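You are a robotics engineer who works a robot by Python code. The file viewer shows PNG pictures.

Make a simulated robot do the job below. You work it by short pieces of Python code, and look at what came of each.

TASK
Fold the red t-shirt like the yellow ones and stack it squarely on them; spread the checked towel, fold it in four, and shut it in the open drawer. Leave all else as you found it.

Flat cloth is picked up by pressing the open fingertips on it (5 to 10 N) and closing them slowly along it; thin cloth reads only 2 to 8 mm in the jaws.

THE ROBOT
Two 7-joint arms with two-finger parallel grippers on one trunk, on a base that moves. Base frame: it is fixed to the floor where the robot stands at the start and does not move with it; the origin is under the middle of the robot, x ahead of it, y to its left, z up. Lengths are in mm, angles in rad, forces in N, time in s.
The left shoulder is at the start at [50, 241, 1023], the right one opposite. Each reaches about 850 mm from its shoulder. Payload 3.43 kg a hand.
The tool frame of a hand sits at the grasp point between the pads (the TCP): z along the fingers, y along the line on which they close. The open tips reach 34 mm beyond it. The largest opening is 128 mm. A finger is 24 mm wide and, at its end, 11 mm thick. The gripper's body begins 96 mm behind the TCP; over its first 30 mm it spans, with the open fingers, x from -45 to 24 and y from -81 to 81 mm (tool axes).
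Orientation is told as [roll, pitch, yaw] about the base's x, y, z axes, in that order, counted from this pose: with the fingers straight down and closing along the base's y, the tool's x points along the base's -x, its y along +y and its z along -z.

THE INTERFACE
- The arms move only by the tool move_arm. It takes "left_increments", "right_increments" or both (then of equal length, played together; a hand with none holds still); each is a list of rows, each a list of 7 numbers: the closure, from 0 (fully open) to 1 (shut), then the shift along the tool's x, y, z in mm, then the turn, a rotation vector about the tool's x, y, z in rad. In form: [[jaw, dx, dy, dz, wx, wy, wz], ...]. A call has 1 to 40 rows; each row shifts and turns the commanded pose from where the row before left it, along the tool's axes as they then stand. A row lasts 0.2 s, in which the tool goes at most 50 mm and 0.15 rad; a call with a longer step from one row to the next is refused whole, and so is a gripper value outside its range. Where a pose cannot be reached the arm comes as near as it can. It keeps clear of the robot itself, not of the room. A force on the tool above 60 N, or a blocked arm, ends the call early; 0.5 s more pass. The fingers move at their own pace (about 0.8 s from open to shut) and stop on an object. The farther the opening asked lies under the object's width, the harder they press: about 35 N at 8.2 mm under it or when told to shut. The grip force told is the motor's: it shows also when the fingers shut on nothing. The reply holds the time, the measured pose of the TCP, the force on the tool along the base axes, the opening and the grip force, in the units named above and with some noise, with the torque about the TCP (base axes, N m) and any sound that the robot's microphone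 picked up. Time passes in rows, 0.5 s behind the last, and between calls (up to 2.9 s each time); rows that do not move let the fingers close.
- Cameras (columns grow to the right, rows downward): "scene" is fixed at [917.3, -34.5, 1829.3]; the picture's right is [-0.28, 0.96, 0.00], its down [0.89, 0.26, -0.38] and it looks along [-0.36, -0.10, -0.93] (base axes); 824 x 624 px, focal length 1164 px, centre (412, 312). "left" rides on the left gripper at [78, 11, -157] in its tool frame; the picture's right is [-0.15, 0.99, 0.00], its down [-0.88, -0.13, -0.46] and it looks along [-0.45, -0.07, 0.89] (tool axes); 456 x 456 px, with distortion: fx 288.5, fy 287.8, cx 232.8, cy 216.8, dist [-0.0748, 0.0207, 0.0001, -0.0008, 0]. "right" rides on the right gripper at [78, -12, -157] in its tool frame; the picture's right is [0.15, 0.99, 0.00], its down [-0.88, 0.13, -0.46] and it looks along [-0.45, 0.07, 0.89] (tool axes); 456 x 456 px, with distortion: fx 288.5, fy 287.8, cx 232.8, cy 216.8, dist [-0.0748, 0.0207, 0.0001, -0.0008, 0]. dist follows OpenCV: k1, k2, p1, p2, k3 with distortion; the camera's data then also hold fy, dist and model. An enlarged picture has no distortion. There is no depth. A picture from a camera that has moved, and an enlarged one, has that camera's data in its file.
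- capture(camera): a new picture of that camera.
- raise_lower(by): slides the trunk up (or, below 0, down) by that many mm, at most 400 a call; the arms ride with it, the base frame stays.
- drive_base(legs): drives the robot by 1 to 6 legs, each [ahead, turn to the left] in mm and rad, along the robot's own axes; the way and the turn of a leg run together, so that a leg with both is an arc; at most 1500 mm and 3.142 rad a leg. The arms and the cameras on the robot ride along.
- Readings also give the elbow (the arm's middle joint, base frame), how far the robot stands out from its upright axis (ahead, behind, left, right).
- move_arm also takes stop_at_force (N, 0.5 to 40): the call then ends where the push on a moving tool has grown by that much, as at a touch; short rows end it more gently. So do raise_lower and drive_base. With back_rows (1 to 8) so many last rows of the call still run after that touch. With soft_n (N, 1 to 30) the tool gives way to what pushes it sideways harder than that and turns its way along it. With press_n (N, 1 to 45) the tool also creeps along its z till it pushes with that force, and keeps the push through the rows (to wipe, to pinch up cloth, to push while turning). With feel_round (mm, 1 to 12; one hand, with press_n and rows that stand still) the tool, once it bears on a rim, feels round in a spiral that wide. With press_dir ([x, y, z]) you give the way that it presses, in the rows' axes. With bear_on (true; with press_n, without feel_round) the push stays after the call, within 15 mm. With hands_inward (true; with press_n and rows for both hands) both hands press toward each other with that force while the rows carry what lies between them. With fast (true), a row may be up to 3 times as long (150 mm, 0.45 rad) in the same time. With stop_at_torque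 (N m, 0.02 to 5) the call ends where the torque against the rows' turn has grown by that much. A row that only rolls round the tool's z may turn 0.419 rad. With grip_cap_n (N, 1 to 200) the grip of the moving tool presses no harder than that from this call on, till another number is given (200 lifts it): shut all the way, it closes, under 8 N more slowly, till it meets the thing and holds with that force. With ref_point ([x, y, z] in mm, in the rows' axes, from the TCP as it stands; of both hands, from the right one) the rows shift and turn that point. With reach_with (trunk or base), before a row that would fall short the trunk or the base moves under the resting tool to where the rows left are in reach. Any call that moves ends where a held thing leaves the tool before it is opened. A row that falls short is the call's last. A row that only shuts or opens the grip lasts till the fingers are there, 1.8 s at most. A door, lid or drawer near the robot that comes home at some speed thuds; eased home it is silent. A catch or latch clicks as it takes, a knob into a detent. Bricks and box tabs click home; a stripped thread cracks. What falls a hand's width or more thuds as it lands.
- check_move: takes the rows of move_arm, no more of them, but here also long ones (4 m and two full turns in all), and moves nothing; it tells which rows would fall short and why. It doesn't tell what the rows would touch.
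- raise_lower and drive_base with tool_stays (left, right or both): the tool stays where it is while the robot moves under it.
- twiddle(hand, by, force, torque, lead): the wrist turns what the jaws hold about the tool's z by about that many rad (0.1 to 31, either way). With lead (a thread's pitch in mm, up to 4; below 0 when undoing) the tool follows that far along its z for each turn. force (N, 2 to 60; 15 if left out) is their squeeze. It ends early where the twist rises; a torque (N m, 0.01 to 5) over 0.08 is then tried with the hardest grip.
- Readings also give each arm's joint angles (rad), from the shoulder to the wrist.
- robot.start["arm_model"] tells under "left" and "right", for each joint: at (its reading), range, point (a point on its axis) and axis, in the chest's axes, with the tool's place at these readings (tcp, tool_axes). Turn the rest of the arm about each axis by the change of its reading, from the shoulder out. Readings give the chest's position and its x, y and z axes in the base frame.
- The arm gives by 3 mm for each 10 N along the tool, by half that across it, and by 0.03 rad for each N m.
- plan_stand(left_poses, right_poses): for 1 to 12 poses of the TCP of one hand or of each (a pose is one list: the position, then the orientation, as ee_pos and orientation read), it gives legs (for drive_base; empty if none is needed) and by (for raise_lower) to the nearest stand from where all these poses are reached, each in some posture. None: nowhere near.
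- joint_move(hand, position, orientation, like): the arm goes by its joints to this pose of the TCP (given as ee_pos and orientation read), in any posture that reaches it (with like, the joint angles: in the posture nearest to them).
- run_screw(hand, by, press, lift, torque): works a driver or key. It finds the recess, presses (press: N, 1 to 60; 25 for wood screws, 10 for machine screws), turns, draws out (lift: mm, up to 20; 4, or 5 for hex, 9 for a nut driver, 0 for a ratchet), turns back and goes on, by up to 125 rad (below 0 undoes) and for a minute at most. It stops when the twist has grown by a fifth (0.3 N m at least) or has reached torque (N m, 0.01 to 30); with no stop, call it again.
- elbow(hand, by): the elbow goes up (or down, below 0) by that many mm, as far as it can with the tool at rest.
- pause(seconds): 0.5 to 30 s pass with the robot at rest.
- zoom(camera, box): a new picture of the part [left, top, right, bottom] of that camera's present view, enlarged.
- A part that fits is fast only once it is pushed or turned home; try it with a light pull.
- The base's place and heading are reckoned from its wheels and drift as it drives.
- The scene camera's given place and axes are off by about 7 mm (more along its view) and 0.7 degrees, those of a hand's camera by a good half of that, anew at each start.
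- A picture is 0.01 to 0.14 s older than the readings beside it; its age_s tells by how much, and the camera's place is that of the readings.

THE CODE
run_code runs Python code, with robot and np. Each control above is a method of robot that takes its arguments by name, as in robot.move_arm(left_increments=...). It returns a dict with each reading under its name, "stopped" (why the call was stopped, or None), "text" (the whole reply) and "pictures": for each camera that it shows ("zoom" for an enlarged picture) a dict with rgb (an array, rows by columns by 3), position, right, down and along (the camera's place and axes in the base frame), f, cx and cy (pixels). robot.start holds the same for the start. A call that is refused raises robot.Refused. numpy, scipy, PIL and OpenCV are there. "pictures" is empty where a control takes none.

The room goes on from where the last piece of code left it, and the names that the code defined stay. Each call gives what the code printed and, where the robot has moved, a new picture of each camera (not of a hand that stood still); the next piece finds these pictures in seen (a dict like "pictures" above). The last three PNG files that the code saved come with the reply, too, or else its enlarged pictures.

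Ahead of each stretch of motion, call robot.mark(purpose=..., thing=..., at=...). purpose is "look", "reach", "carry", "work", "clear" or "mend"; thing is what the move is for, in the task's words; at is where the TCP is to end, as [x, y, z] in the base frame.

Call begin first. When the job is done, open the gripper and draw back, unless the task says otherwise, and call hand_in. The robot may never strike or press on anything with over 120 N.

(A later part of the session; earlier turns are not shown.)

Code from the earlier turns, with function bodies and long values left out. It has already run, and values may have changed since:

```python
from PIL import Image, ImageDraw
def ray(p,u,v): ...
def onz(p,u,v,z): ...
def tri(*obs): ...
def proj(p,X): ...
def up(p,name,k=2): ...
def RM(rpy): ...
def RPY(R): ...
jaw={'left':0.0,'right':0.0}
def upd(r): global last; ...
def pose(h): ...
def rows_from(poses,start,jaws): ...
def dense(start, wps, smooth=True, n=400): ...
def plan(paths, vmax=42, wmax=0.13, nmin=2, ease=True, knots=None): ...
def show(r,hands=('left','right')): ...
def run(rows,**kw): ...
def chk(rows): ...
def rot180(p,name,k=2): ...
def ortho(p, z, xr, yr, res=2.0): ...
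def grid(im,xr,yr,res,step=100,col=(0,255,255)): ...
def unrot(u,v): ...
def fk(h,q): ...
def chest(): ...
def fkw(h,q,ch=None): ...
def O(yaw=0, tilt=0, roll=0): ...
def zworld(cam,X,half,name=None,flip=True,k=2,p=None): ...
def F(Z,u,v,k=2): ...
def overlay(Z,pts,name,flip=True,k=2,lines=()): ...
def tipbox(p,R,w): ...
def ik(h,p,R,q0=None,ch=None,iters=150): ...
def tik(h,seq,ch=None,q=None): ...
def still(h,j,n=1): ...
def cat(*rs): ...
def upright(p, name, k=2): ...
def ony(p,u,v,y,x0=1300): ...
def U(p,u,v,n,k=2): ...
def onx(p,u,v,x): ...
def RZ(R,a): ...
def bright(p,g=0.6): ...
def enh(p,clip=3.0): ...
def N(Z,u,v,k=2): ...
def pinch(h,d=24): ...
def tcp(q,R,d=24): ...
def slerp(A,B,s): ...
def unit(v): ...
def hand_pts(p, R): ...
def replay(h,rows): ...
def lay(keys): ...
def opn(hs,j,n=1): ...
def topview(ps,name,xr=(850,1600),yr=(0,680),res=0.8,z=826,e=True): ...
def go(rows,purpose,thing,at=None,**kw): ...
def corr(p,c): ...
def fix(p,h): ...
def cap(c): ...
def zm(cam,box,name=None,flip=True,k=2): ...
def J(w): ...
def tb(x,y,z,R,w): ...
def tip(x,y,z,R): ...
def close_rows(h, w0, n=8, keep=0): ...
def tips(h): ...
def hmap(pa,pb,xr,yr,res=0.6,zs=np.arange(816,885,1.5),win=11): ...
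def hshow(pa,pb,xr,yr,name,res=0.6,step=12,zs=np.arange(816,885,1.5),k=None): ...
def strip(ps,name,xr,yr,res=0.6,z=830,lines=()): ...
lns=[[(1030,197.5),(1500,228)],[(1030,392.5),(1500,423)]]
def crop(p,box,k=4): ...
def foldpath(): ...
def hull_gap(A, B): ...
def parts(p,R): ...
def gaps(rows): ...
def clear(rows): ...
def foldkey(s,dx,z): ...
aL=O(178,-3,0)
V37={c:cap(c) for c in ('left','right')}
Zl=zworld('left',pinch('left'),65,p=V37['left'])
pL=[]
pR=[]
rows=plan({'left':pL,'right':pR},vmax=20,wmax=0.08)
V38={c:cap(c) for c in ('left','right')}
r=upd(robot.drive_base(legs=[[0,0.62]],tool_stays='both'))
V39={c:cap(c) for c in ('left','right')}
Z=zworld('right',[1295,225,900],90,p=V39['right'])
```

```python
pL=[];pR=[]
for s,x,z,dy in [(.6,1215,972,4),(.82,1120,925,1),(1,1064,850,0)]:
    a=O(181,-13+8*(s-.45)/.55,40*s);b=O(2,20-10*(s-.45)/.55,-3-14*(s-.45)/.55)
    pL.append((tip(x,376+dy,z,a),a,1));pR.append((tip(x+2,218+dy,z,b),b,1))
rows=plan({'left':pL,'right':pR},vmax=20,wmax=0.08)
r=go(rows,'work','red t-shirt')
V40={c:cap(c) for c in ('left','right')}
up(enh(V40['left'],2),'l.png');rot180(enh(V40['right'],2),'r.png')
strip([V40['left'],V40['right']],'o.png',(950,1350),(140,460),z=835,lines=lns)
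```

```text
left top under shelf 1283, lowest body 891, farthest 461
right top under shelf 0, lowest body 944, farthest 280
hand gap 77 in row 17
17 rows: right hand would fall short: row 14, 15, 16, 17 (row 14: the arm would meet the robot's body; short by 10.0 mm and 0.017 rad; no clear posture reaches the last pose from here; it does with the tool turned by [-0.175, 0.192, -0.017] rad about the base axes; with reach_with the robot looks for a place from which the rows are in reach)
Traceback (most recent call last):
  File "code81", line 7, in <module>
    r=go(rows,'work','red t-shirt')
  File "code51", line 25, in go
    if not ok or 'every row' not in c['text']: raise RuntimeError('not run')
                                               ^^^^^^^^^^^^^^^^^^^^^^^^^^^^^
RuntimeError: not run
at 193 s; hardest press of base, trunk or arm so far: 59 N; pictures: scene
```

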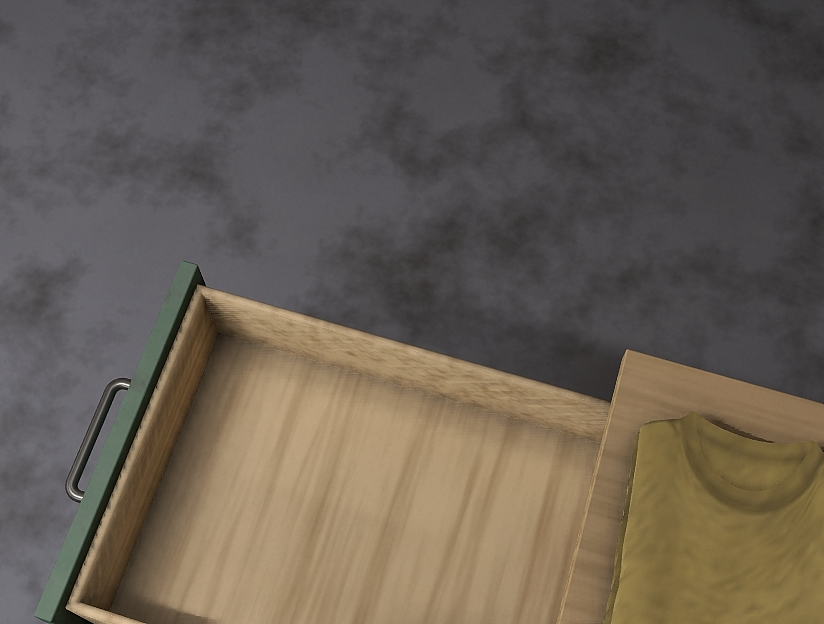

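```python
pL=[];pR=[]
for s,x,z,dy in [(.6,1215,972,4),(.82,1120,925,1),(1,1064,850,0)]:
    u=(s-.45)/.55;a=O(181,-13+10*u,40*s);b=O(2,20-21*u,-3-3*u)
    pL.append((tip(x,376+dy,z,a),a,1));pR.append((tip(x+2,218+dy,z,b),b,1))
rows=plan({'left':pL,'right':pR},vmax=20,wmax=0.08)
r=go(rows,'work','red t-shirt')
V40={c:cap(c) for c in ('left','right')}
up(enh(V40['left'],2),'l.png');rot180(enh(V40['right'],2),'r.png')
strip([V40['left'],V40['right']],'o.png',(950,1350),(140,460),z=835,lines=lns)
```

```text
left top under shelf 1284, lowest body 893, farthest 465
right top under shelf 0, lowest body 970, farthest 287
hand gap 55 in row 17
17 rows: every row is in reach
t 196.5 stopped: None
  left [1041.6, 373.4, 876.3] [0.696, 0.054, -1.588] F [1.2, -5.1, 0.2] w 4.7 g 34.9 elb [820.0, 77.0, 1096.0]
  right [1061.9, 218.6, 884.7] [-0.108, 0.014, 1.573] F [0.9, 2.9, 1.7] w 2.3 g 34.5 elb [1330.0, 205.0, 1183.0]
   left joints allow a turn about the tool's z of: [3.142, -3.316] | right joints allow a turn about the tool's z of: [2.618, -1.396] | hardest press of base, trunk or arm so far: 59 N | stops so far: 2, the hardest at 71 N
at 197 s; hardest press of base, trunk or arm so far: 59 N; pictures: scene, right, left, l.png, r.png, o.png
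```

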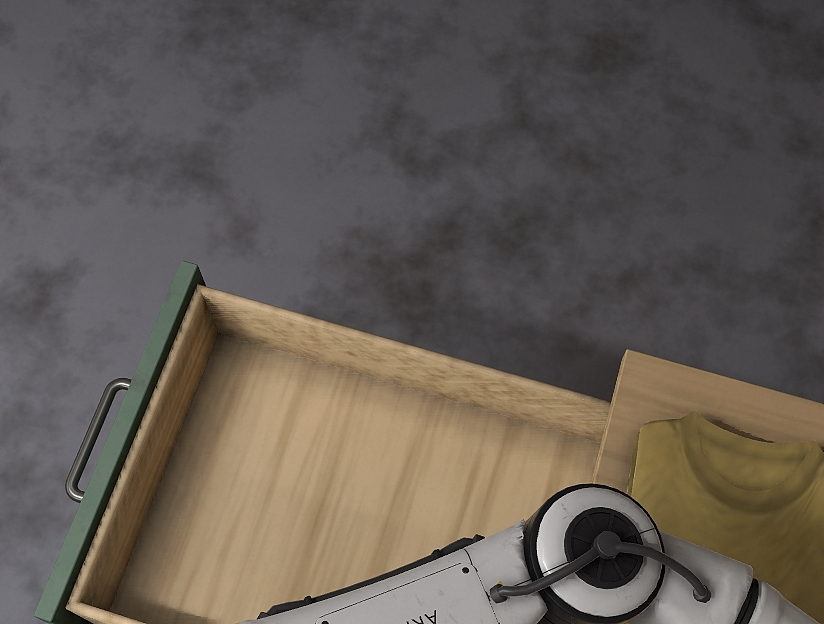

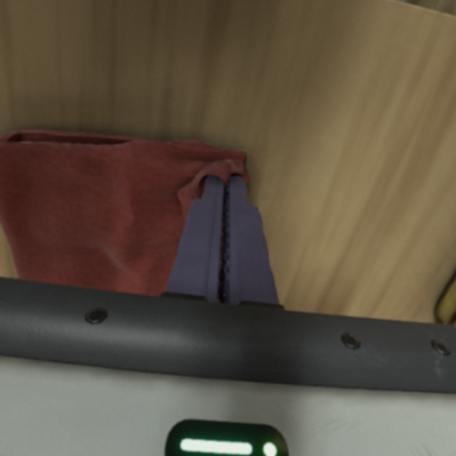

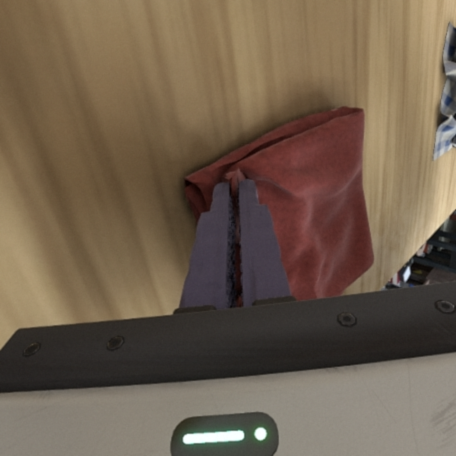

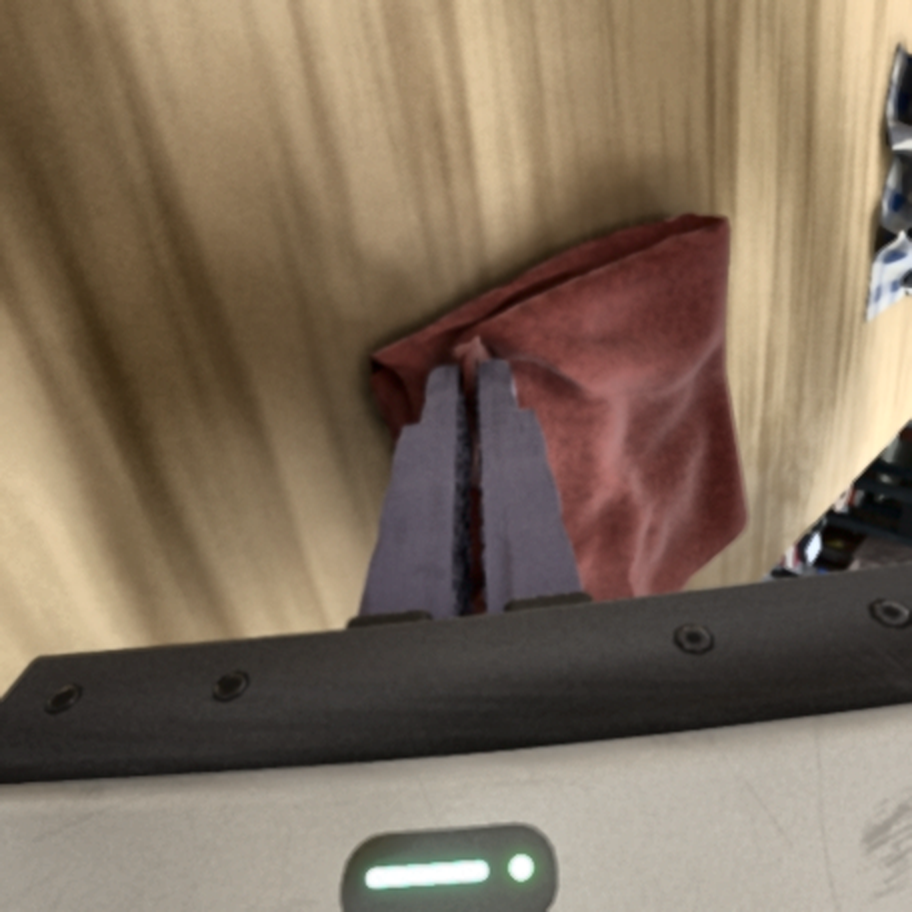

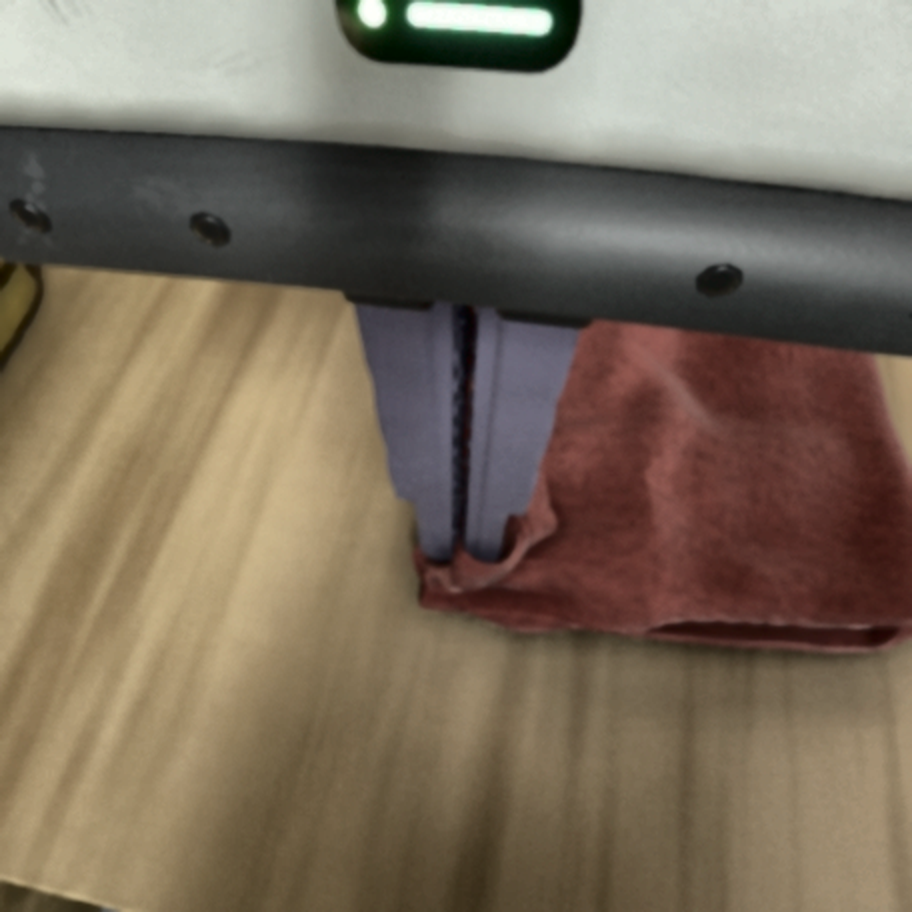

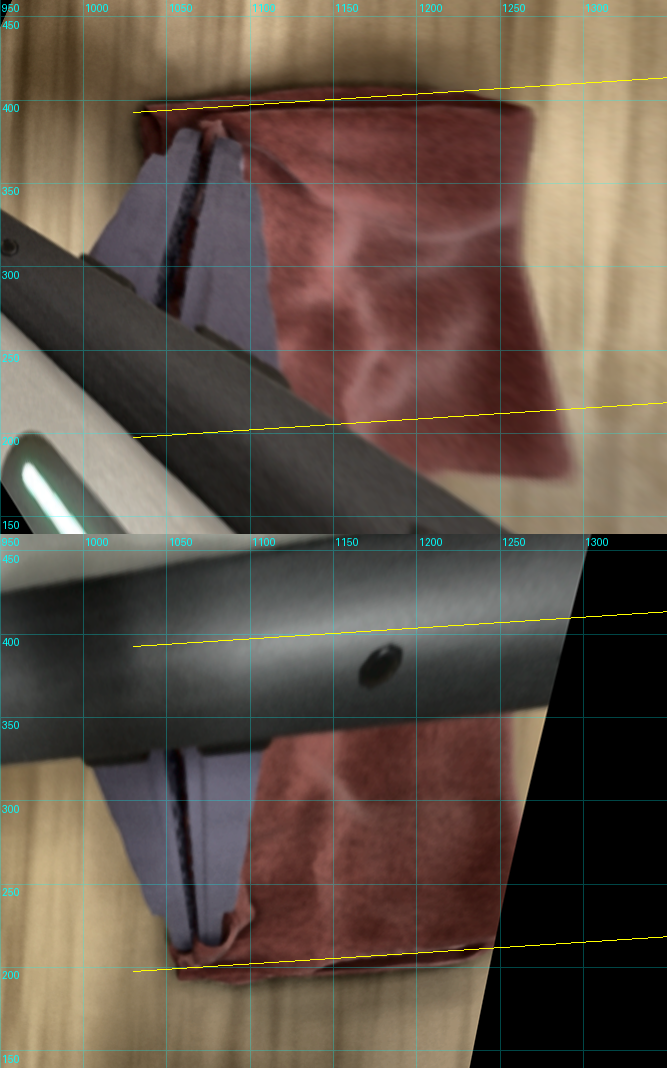

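```python
a=pose('left')[1];b=pose('right')[1]
jaw['left']=jaw['right']=J(16)
b2=O(2,3,6)
pathL=[(tip(1046,377,858,a),a,J(18)),(tip(1028,380,885,a),a,J(24)),([1040,400,1010],O(180,-8,12),J(100))]
pathR=[(tip(1051,217,857,b),slerp(b,b2,.5),J(18)),(tip(1040,214,888,b2),b2,J(24)),([1130,205,1010],O(5,2,5),J(100))]
rows=cat(opn(('left','right'),J(16)),plan({'left':pathL,'right':pathR},vmax=24))
r=go(rows,'clear','red t-shirt')
V41={c:cap(c) for c in ('left','right')}
Z41l=zworld('left',[1130,300,845],150,p=V41['left']);Z41r=zworld('right',[1130,300,845],150,p=V41['right'])
overlay(enh(Z41l,2),[],'a.png',flip=False);overlay(enh(Z41r,2),[],'b.png')
```

```text
left top under shelf 1304, lowest body 893, farthest 478
right top under shelf 0, lowest body 970, farthest 296
hand gap 54 in row 1
11 rows: every row is in reach
t 204.1 stopped: None
  left [1040.3, 401.4, 1009.4] [0.211, 0.14, -1.602] F [0.3, -1.4, -1.3] w 99.8 g 0.2 elb [859.0, 101.0, 1212.0]
  right [1131.3, 205.3, 1009.5] [0.094, -0.03, 1.62] F [0.5, 0.0, -0.7] w 100.4 g 0.1 elb [1453.0, 226.0, 1259.0]
   left joints allow a turn about the tool's z of: [3.491, -2.618] | right joints allow a turn about the tool's z of: [5.236, -1.571] | hardest press of base, trunk or arm so far: 59 N | stops so far: 2, the hardest at 71 N
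at 204 s; hardest press of base, trunk or arm so far: 59 N; pictures: scene, right, left, a.png, b.png
```

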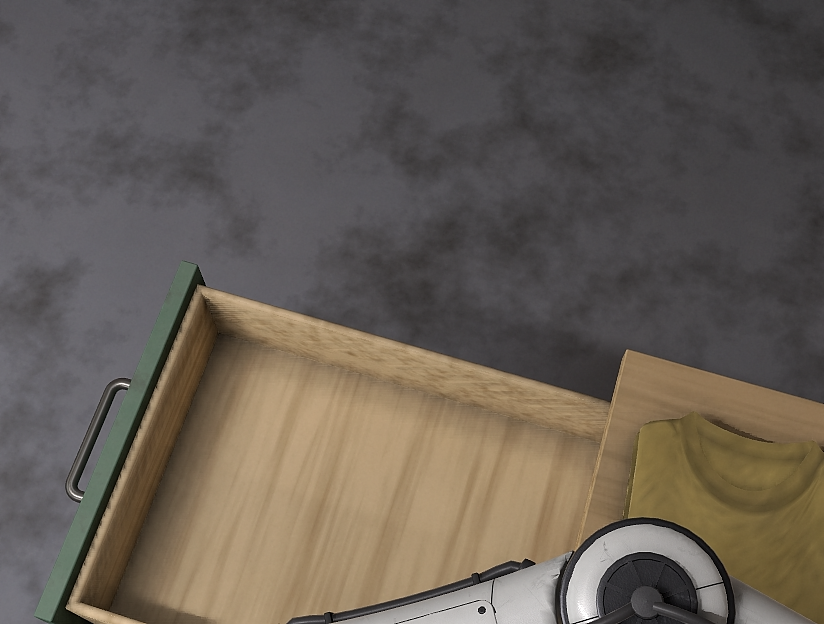

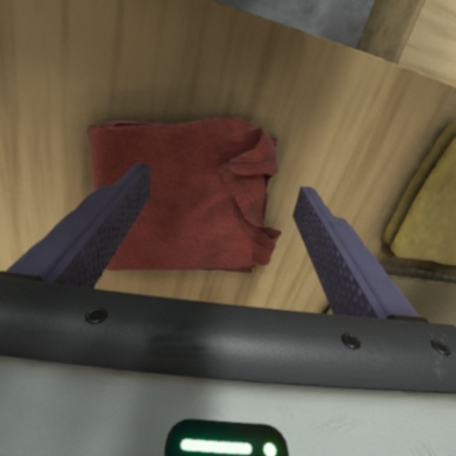

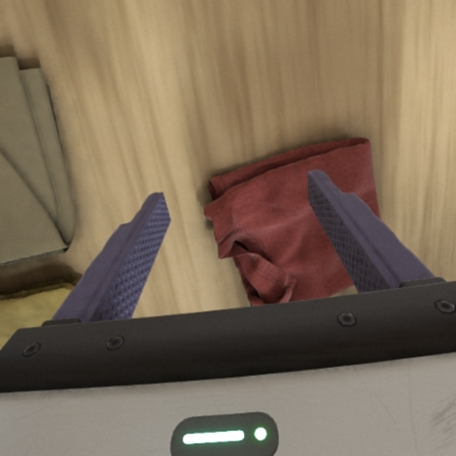

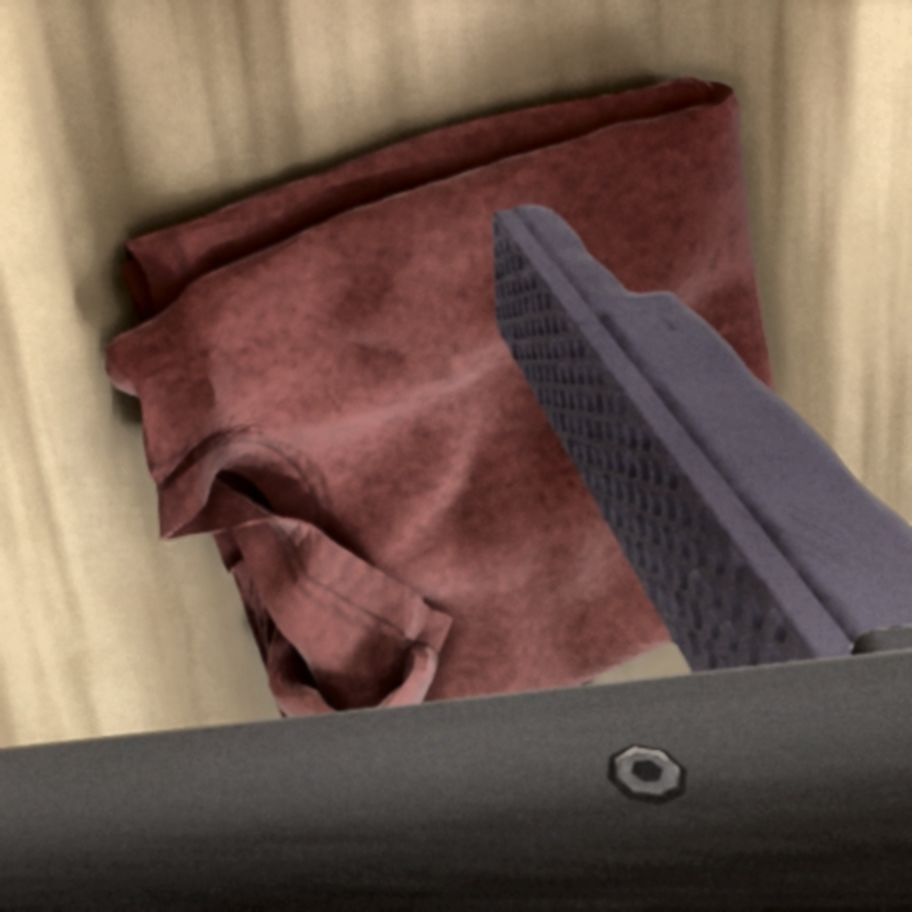

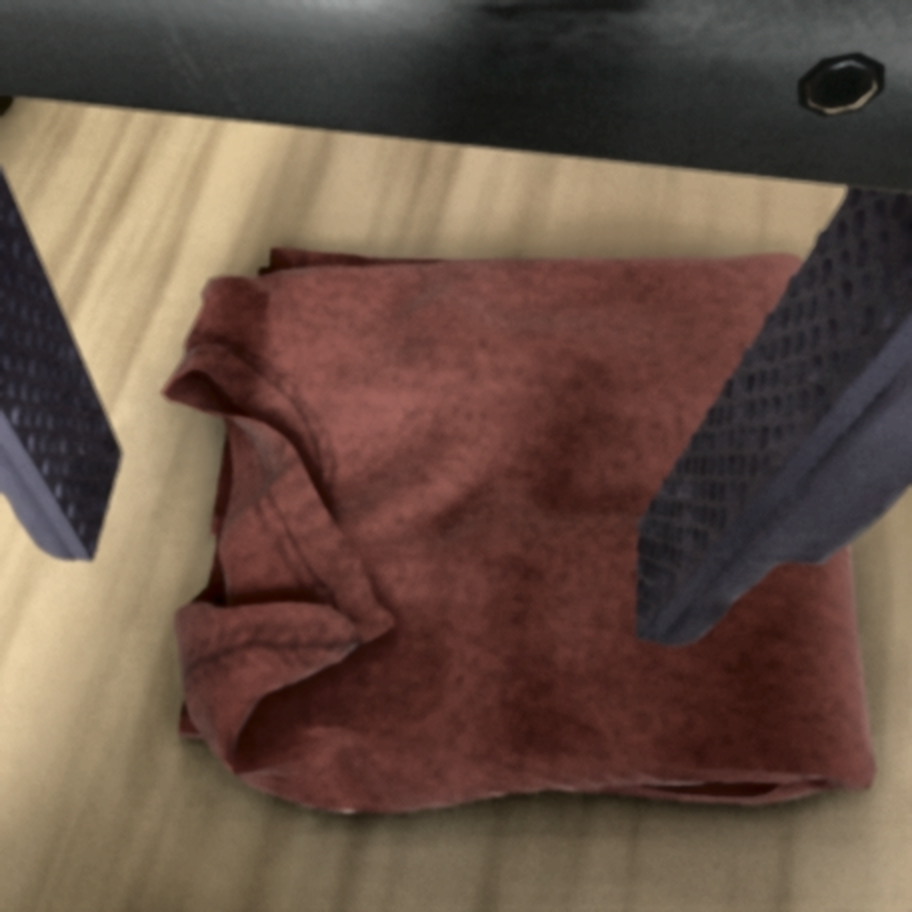

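```python
print('near collar tip',tri(N(Z41l,452,617),F(Z41r,395,625)))
print('collar seam',tri(N(Z41l,420,640),F(Z41r,358,645)))
print('far collar tip',tri(N(Z41l,162,540),F(Z41r,164,392)))
print('far shoulder',tri(N(Z41l,110,345),F(Z41r,208,279)))
print('far hem corner',tri(N(Z41l,126,241),F(Z41r,272,249)))
print('far fold corner',tri(N(Z41l,735,95),F(Z41r,797,257)))
for n,uv,z in [('near fold corner',(873,783),832),('near hem',(181,737),828),('near sh',(235,770),845),('sh2',(178,615),852),('bulge',(345,812),835)]: print(n,onz(*F(Z41r,*uv),z))
strip([Z41r],'o.png',(980,1300),(160,430),res=0.4,z=845)
```

```text
near collar tip (array([1122.6,  236.4,  845.1]), [0.2, 0.2])
collar seam (array([1111.1,  228.9,  841.7]), [0.6, 0.6])
far collar tip (array([1028.6,  303.2,  855.8]), [0.8, 0.8])
far shoulder (array([1026.6,  365.9,  840.8]), [1.0, 1.0])
far hem corner (array([1041.8,  394.8,  826.5]), [0.8, 0.8])
far fold corner (array([1242.3,  397.3,  848. ]), [0.2, 0.2])
near fold corner [1266.   216.5  832. ]
near hem [1059.9  194.2  828. ]
near sh [1083.5  184.3  845. ]
sh2 [1055.5  225.9  852. ]
bulge [1116.7  180.1  835. ]
at 204 s; hardest press of base, trunk or arm so far: 59 N; pictures: o.png
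```

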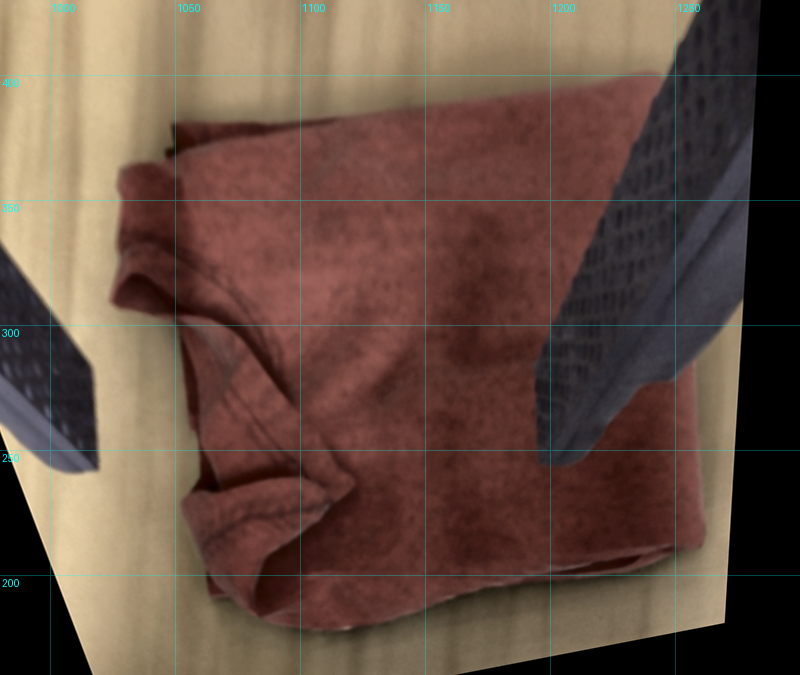

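```python
aL=O(97,0,0);aR=O(-83,-22,0)
pathL=[([965,340,1010],O(140,-4,5),J(70)),([1020,240,975],O(103,0,0),J(45)),(tip(1092,222,905,aL),aL,J(34))]
pathR=[([1230,240,1010],O(-30,-5,0),J(90)),([1265,330,1000],O(-70,-16,0),J(70)),([1240,385,980],aR,J(60))]
rows=plan({'left':pathL,'right':pathR},vmax=32);print(gaps(rows))
r=go(rows,'reach','red t-shirt',at=[1092,222,939])
V42={c:cap(c) for c in ('left','right')}
Z42=zworld('left',[1085,240,845],75,p=V42['left']);overlay(enh(Z42),[],'a.png',flip=False)
Z42r=zworld('right',[1090,260,845],100,p=V42['right']);overlay(enh(Z42r),[],'b.png',flip=False)
_=hshow(Z41r,Z42,(1020,1160),(170,330),'c.png',res=0.4,step=8,zs=np.arange(818,880,1.0))
```

```text
[ 79.8  65.1  73.4 103.9 119.2 120.1 132.  118.7  99.8  83.3  89.5  85.2  65.4  71.   76.3]
left top under shelf 1309, lowest body 1035, farthest 478
right top under shelf 1296, lowest body 1052, farthest 480
hand gap 65 in row 2
15 rows: every row is in reach
t 207.6 stopped: None
  left [1091.4, 221.4, 939.3] [-0.002, 0.002, -3.053] F [0.4, -0.3, 0.5] w 35.9 g 0.0 elb [825.0, 82.0, 1196.0]
  right [1239.1, 384.9, 979.3] [-0.003, 0.38, 0.087] F [0.9, 1.0, -0.4] w 61.4 g 0.0 elb [1575.0, 226.0, 1213.0]
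   left joints allow a turn about the tool's z of: [2.618, -3.316] | right joints allow a turn about the tool's z of: [4.014, -2.269] | hardest press of base, trunk or arm so far: 59 N | stops so far: 2, the hardest at 71 N
at 208 s; hardest press of base, trunk or arm so far: 59 N; pictures: scene, right, left, a.png, b.png, c.png
```

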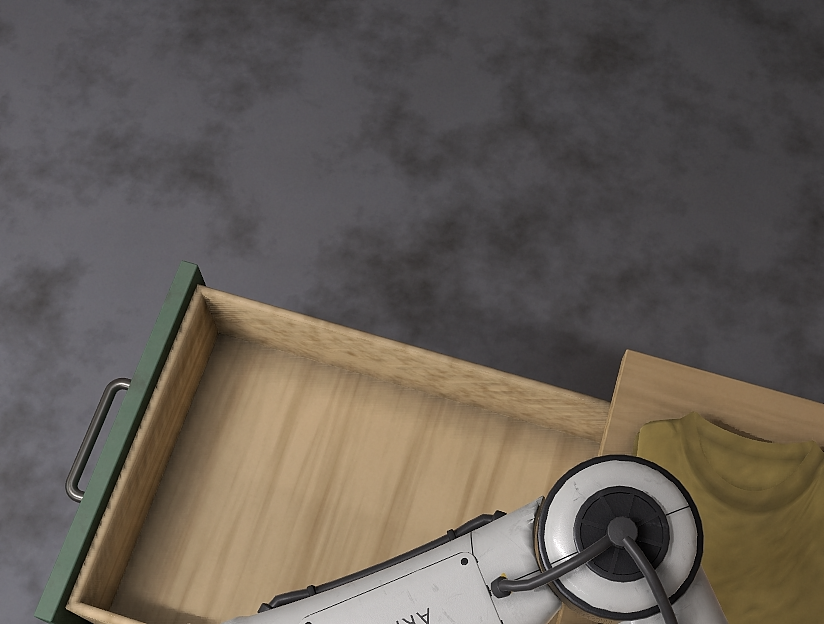

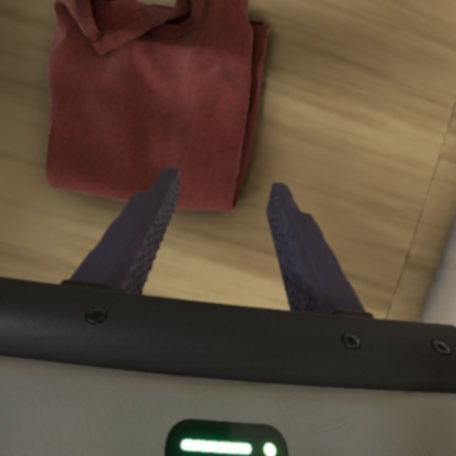

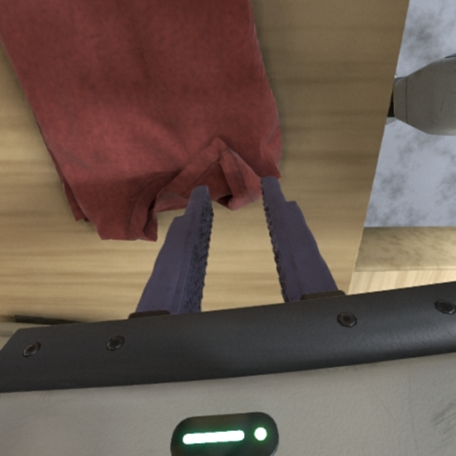

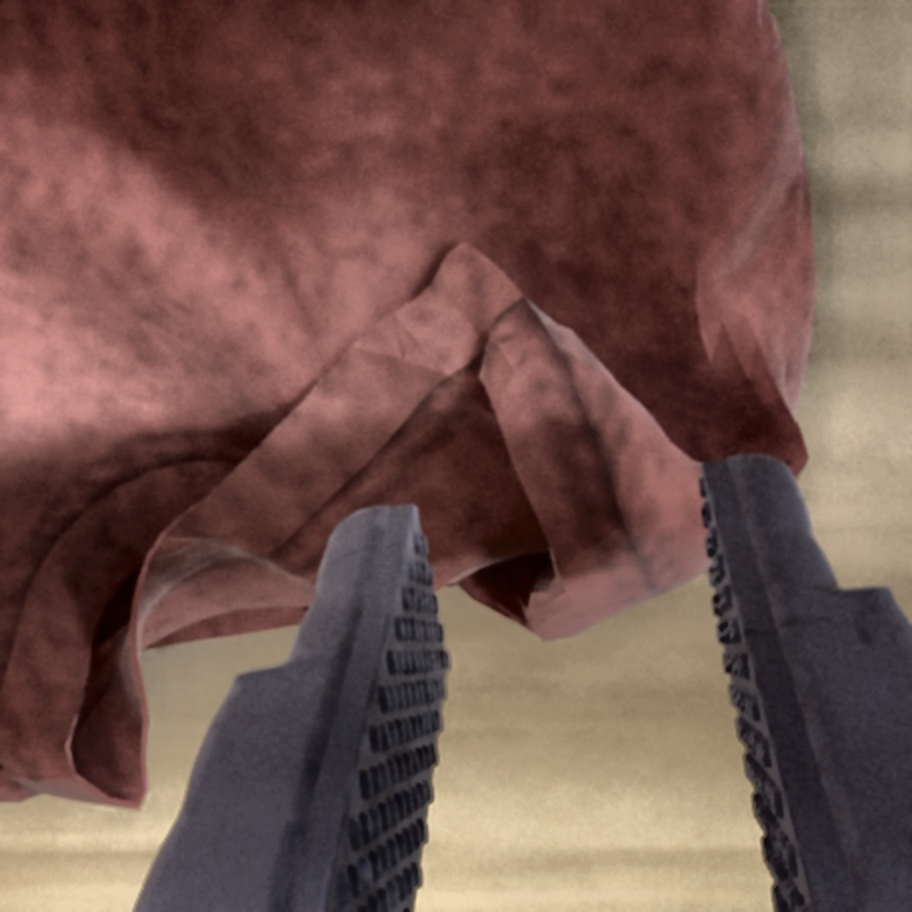

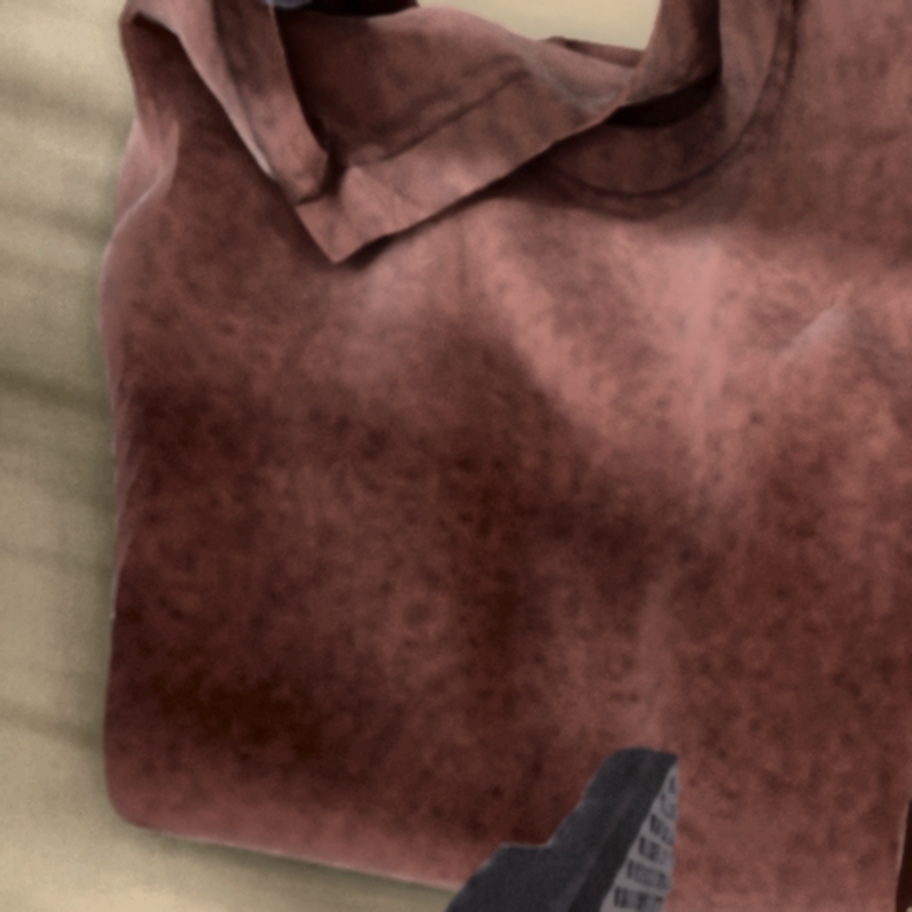

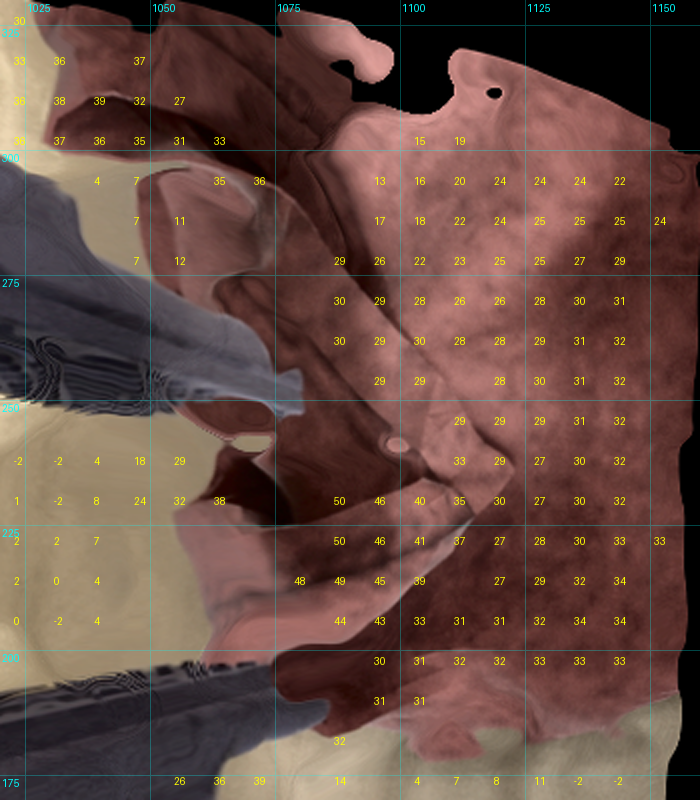

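```python
aL=O(97,10,0)
rows=plan({'left':[(tip(1094,219,880,aL),aL,J(44)),(tip(1094,219,854,aL),aL,J(44))]},vmax=16)
rows=cat(rows,{'left':[[J(20),0,0,0,0,0,0],[1,0,0,0,0,0,0]]})
r=go(rows,'reach','red t-shirt',grip_cap_n=30)
path=[]
for x,y,z,t in [(1082,217,872,-5),(1055,212,876,-25),(1030,208,856,-45)]:
    a=O(97,t,0);path.append((tip(x,y,z,a),a,1))
rows=plan({'left':path},vmax=14,wmax=0.11)
r=go(rows,'work','red t-shirt')
V43={c:cap(c) for c in ('left','right')}
Z43=zworld('left',[1080,260,845],120,p=V43['left']);overlay(enh(Z43,2),[],'a.png',flip=False)
```

```text
left top under shelf 0, lowest body 978, farthest 303
6 rows: every row is in reach
t 210.4 stopped: None
  left [1099.9, 219.5, 887.6] [0.007, -0.173, -3.06] F [-0.5, -1.2, -0.2] w 2.9 g 35.0 elb [868.0, 112.0, 1181.0]
   left joints allow a turn about the tool's z of: [2.618, -3.491] | hardest press of base, trunk or arm so far: 59 N | stops so far: 2, the hardest at 71 N
left top under shelf 0, lowest body 916, farthest 303
10 rows: every row is in reach
t 213.0 stopped: None
  left [1006.3, 206.4, 880.3] [-0.004, 0.782, -3.054] F [1.7, -2.1, -0.1] w 2.9 g 35.1 elb [715.0, -75.0, 1108.0]
   left joints allow a turn about the tool's z of: [1.745, -4.712] | hardest press of base, trunk or arm so far: 59 N | stops so far: 2, the hardest at 71 N
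at 213 s; hardest press of base, trunk or arm so far: 59 N; pictures: scene, left, a.png
```

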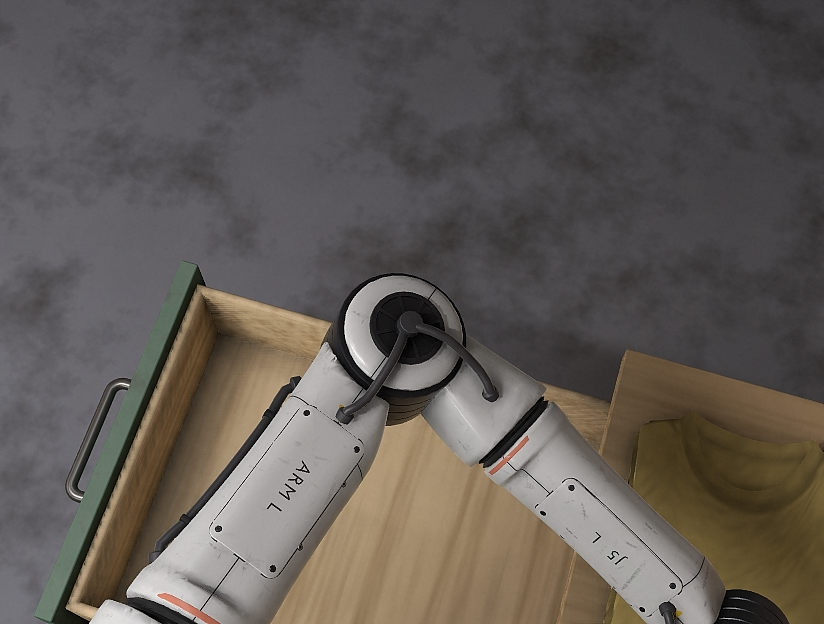

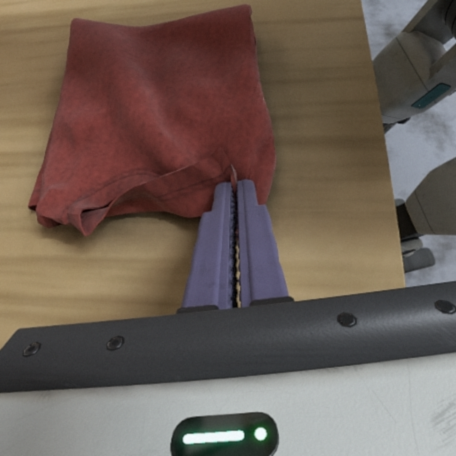

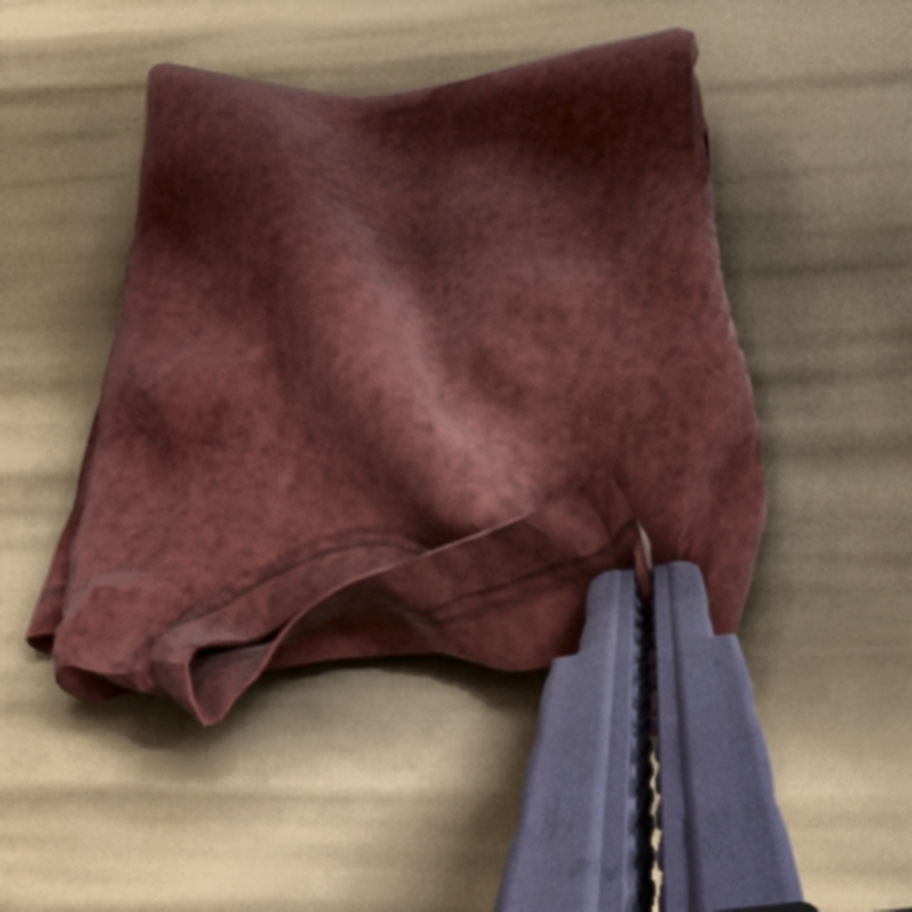

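```python
a=O(97,-76,0)
rows=plan({'left':[(tip(1024,208,868,a),a,1)]},vmax=14,wmax=0.11)
r=go(rows,'work','red t-shirt')
V44={c:cap(c) for c in ('left',)}
Z44=zworld('left',[1060,250,855],100,p=V44['left']);overlay(enh(Z44,2),[],'a.png',flip=False)
```

```text
left top under shelf 0, lowest body 856, farthest 273
6 rows: every row is in reach
t 214.7 stopped: None
  left [991.1, 204.5, 876.0] [-0.016, 1.328, -3.066] F [1.5, -1.8, -0.8] w 2.9 g 35.2 elb [723.0, -87.0, 1058.0]
   left joints allow a turn about the tool's z of: [1.222, -5.411] | hardest press of base, trunk or arm so far: 59 N | stops so far: 2, the hardest at 71 N
at 215 s; hardest press of base, trunk or arm so far: 59 N; pictures: scene, left, a.png
```

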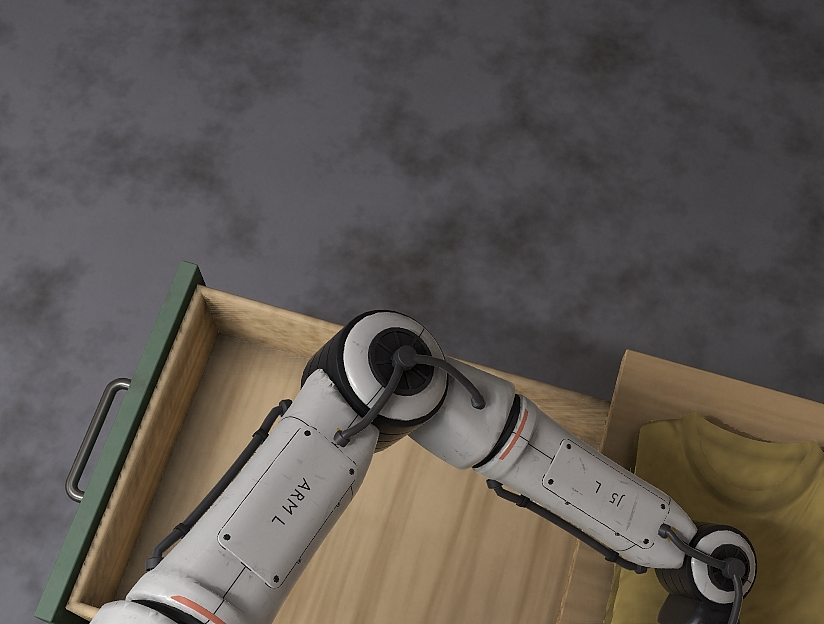

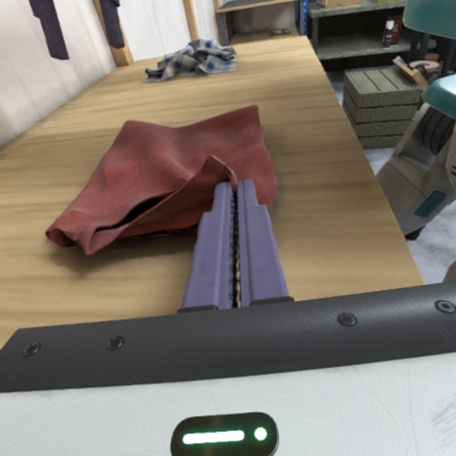

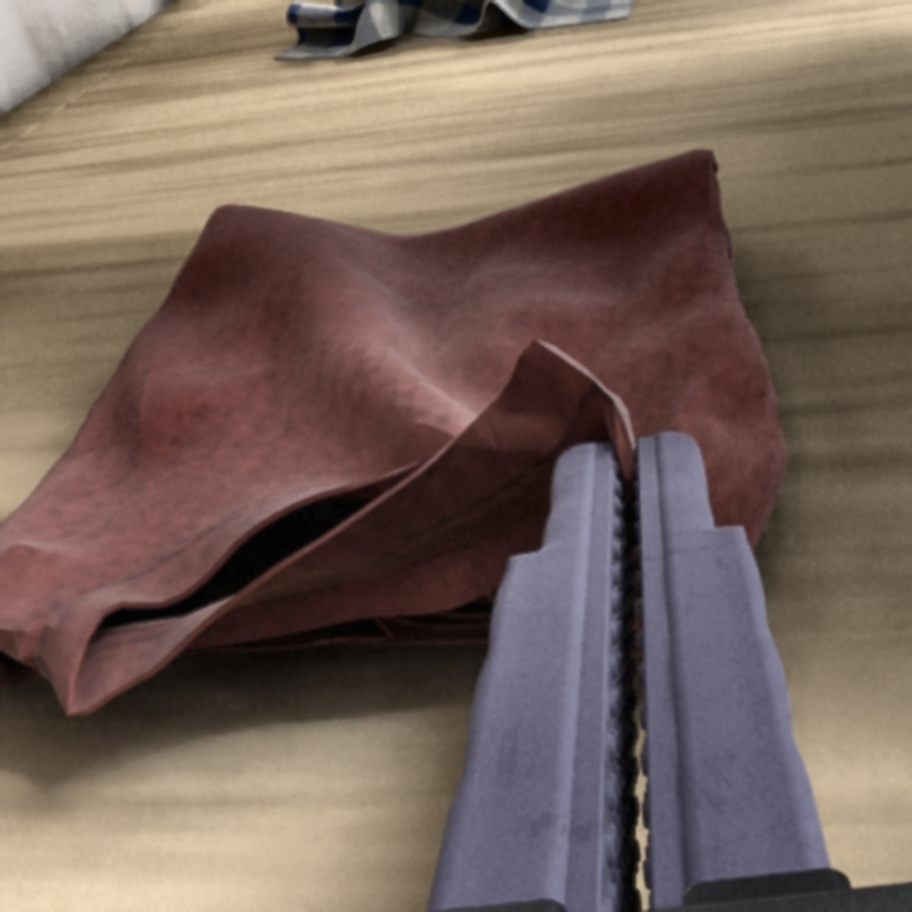

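```python
pl=cap('left');pr=cap('right')
Image.fromarray(np.hstack([enh(pl)['rgb'],enh(pr)['rgb']])).resize((1824,912),Image.LANCZOS).save('a.png')
Z1=zworld('right',[1030,250,860],110,'b.png',flip=False,p=pr)
Z2=zworld('left',[1035,230,865],70,'c.png',flip=False,p=pl)
print(pose('left'),pose('right'),jaw)
```

```text
(array([991.1, 204.5, 876. ]), array([[ 0.2,  0.1,  1. ],
       [ 0. , -1. ,  0.1],
       [ 1. , -0. , -0.2]])) (array([1239.6,  385.1,  979.8]), array([[-0.9, -0.1, -0.4],
       [-0.1,  1. , -0. ],
       [ 0.4,  0. , -0.9]])) {'left': 1.0, 'right': 0.53125}
at 215 s; hardest press of base, trunk or arm so far: 59 N; pictures: a.png, b.png, c.png
```

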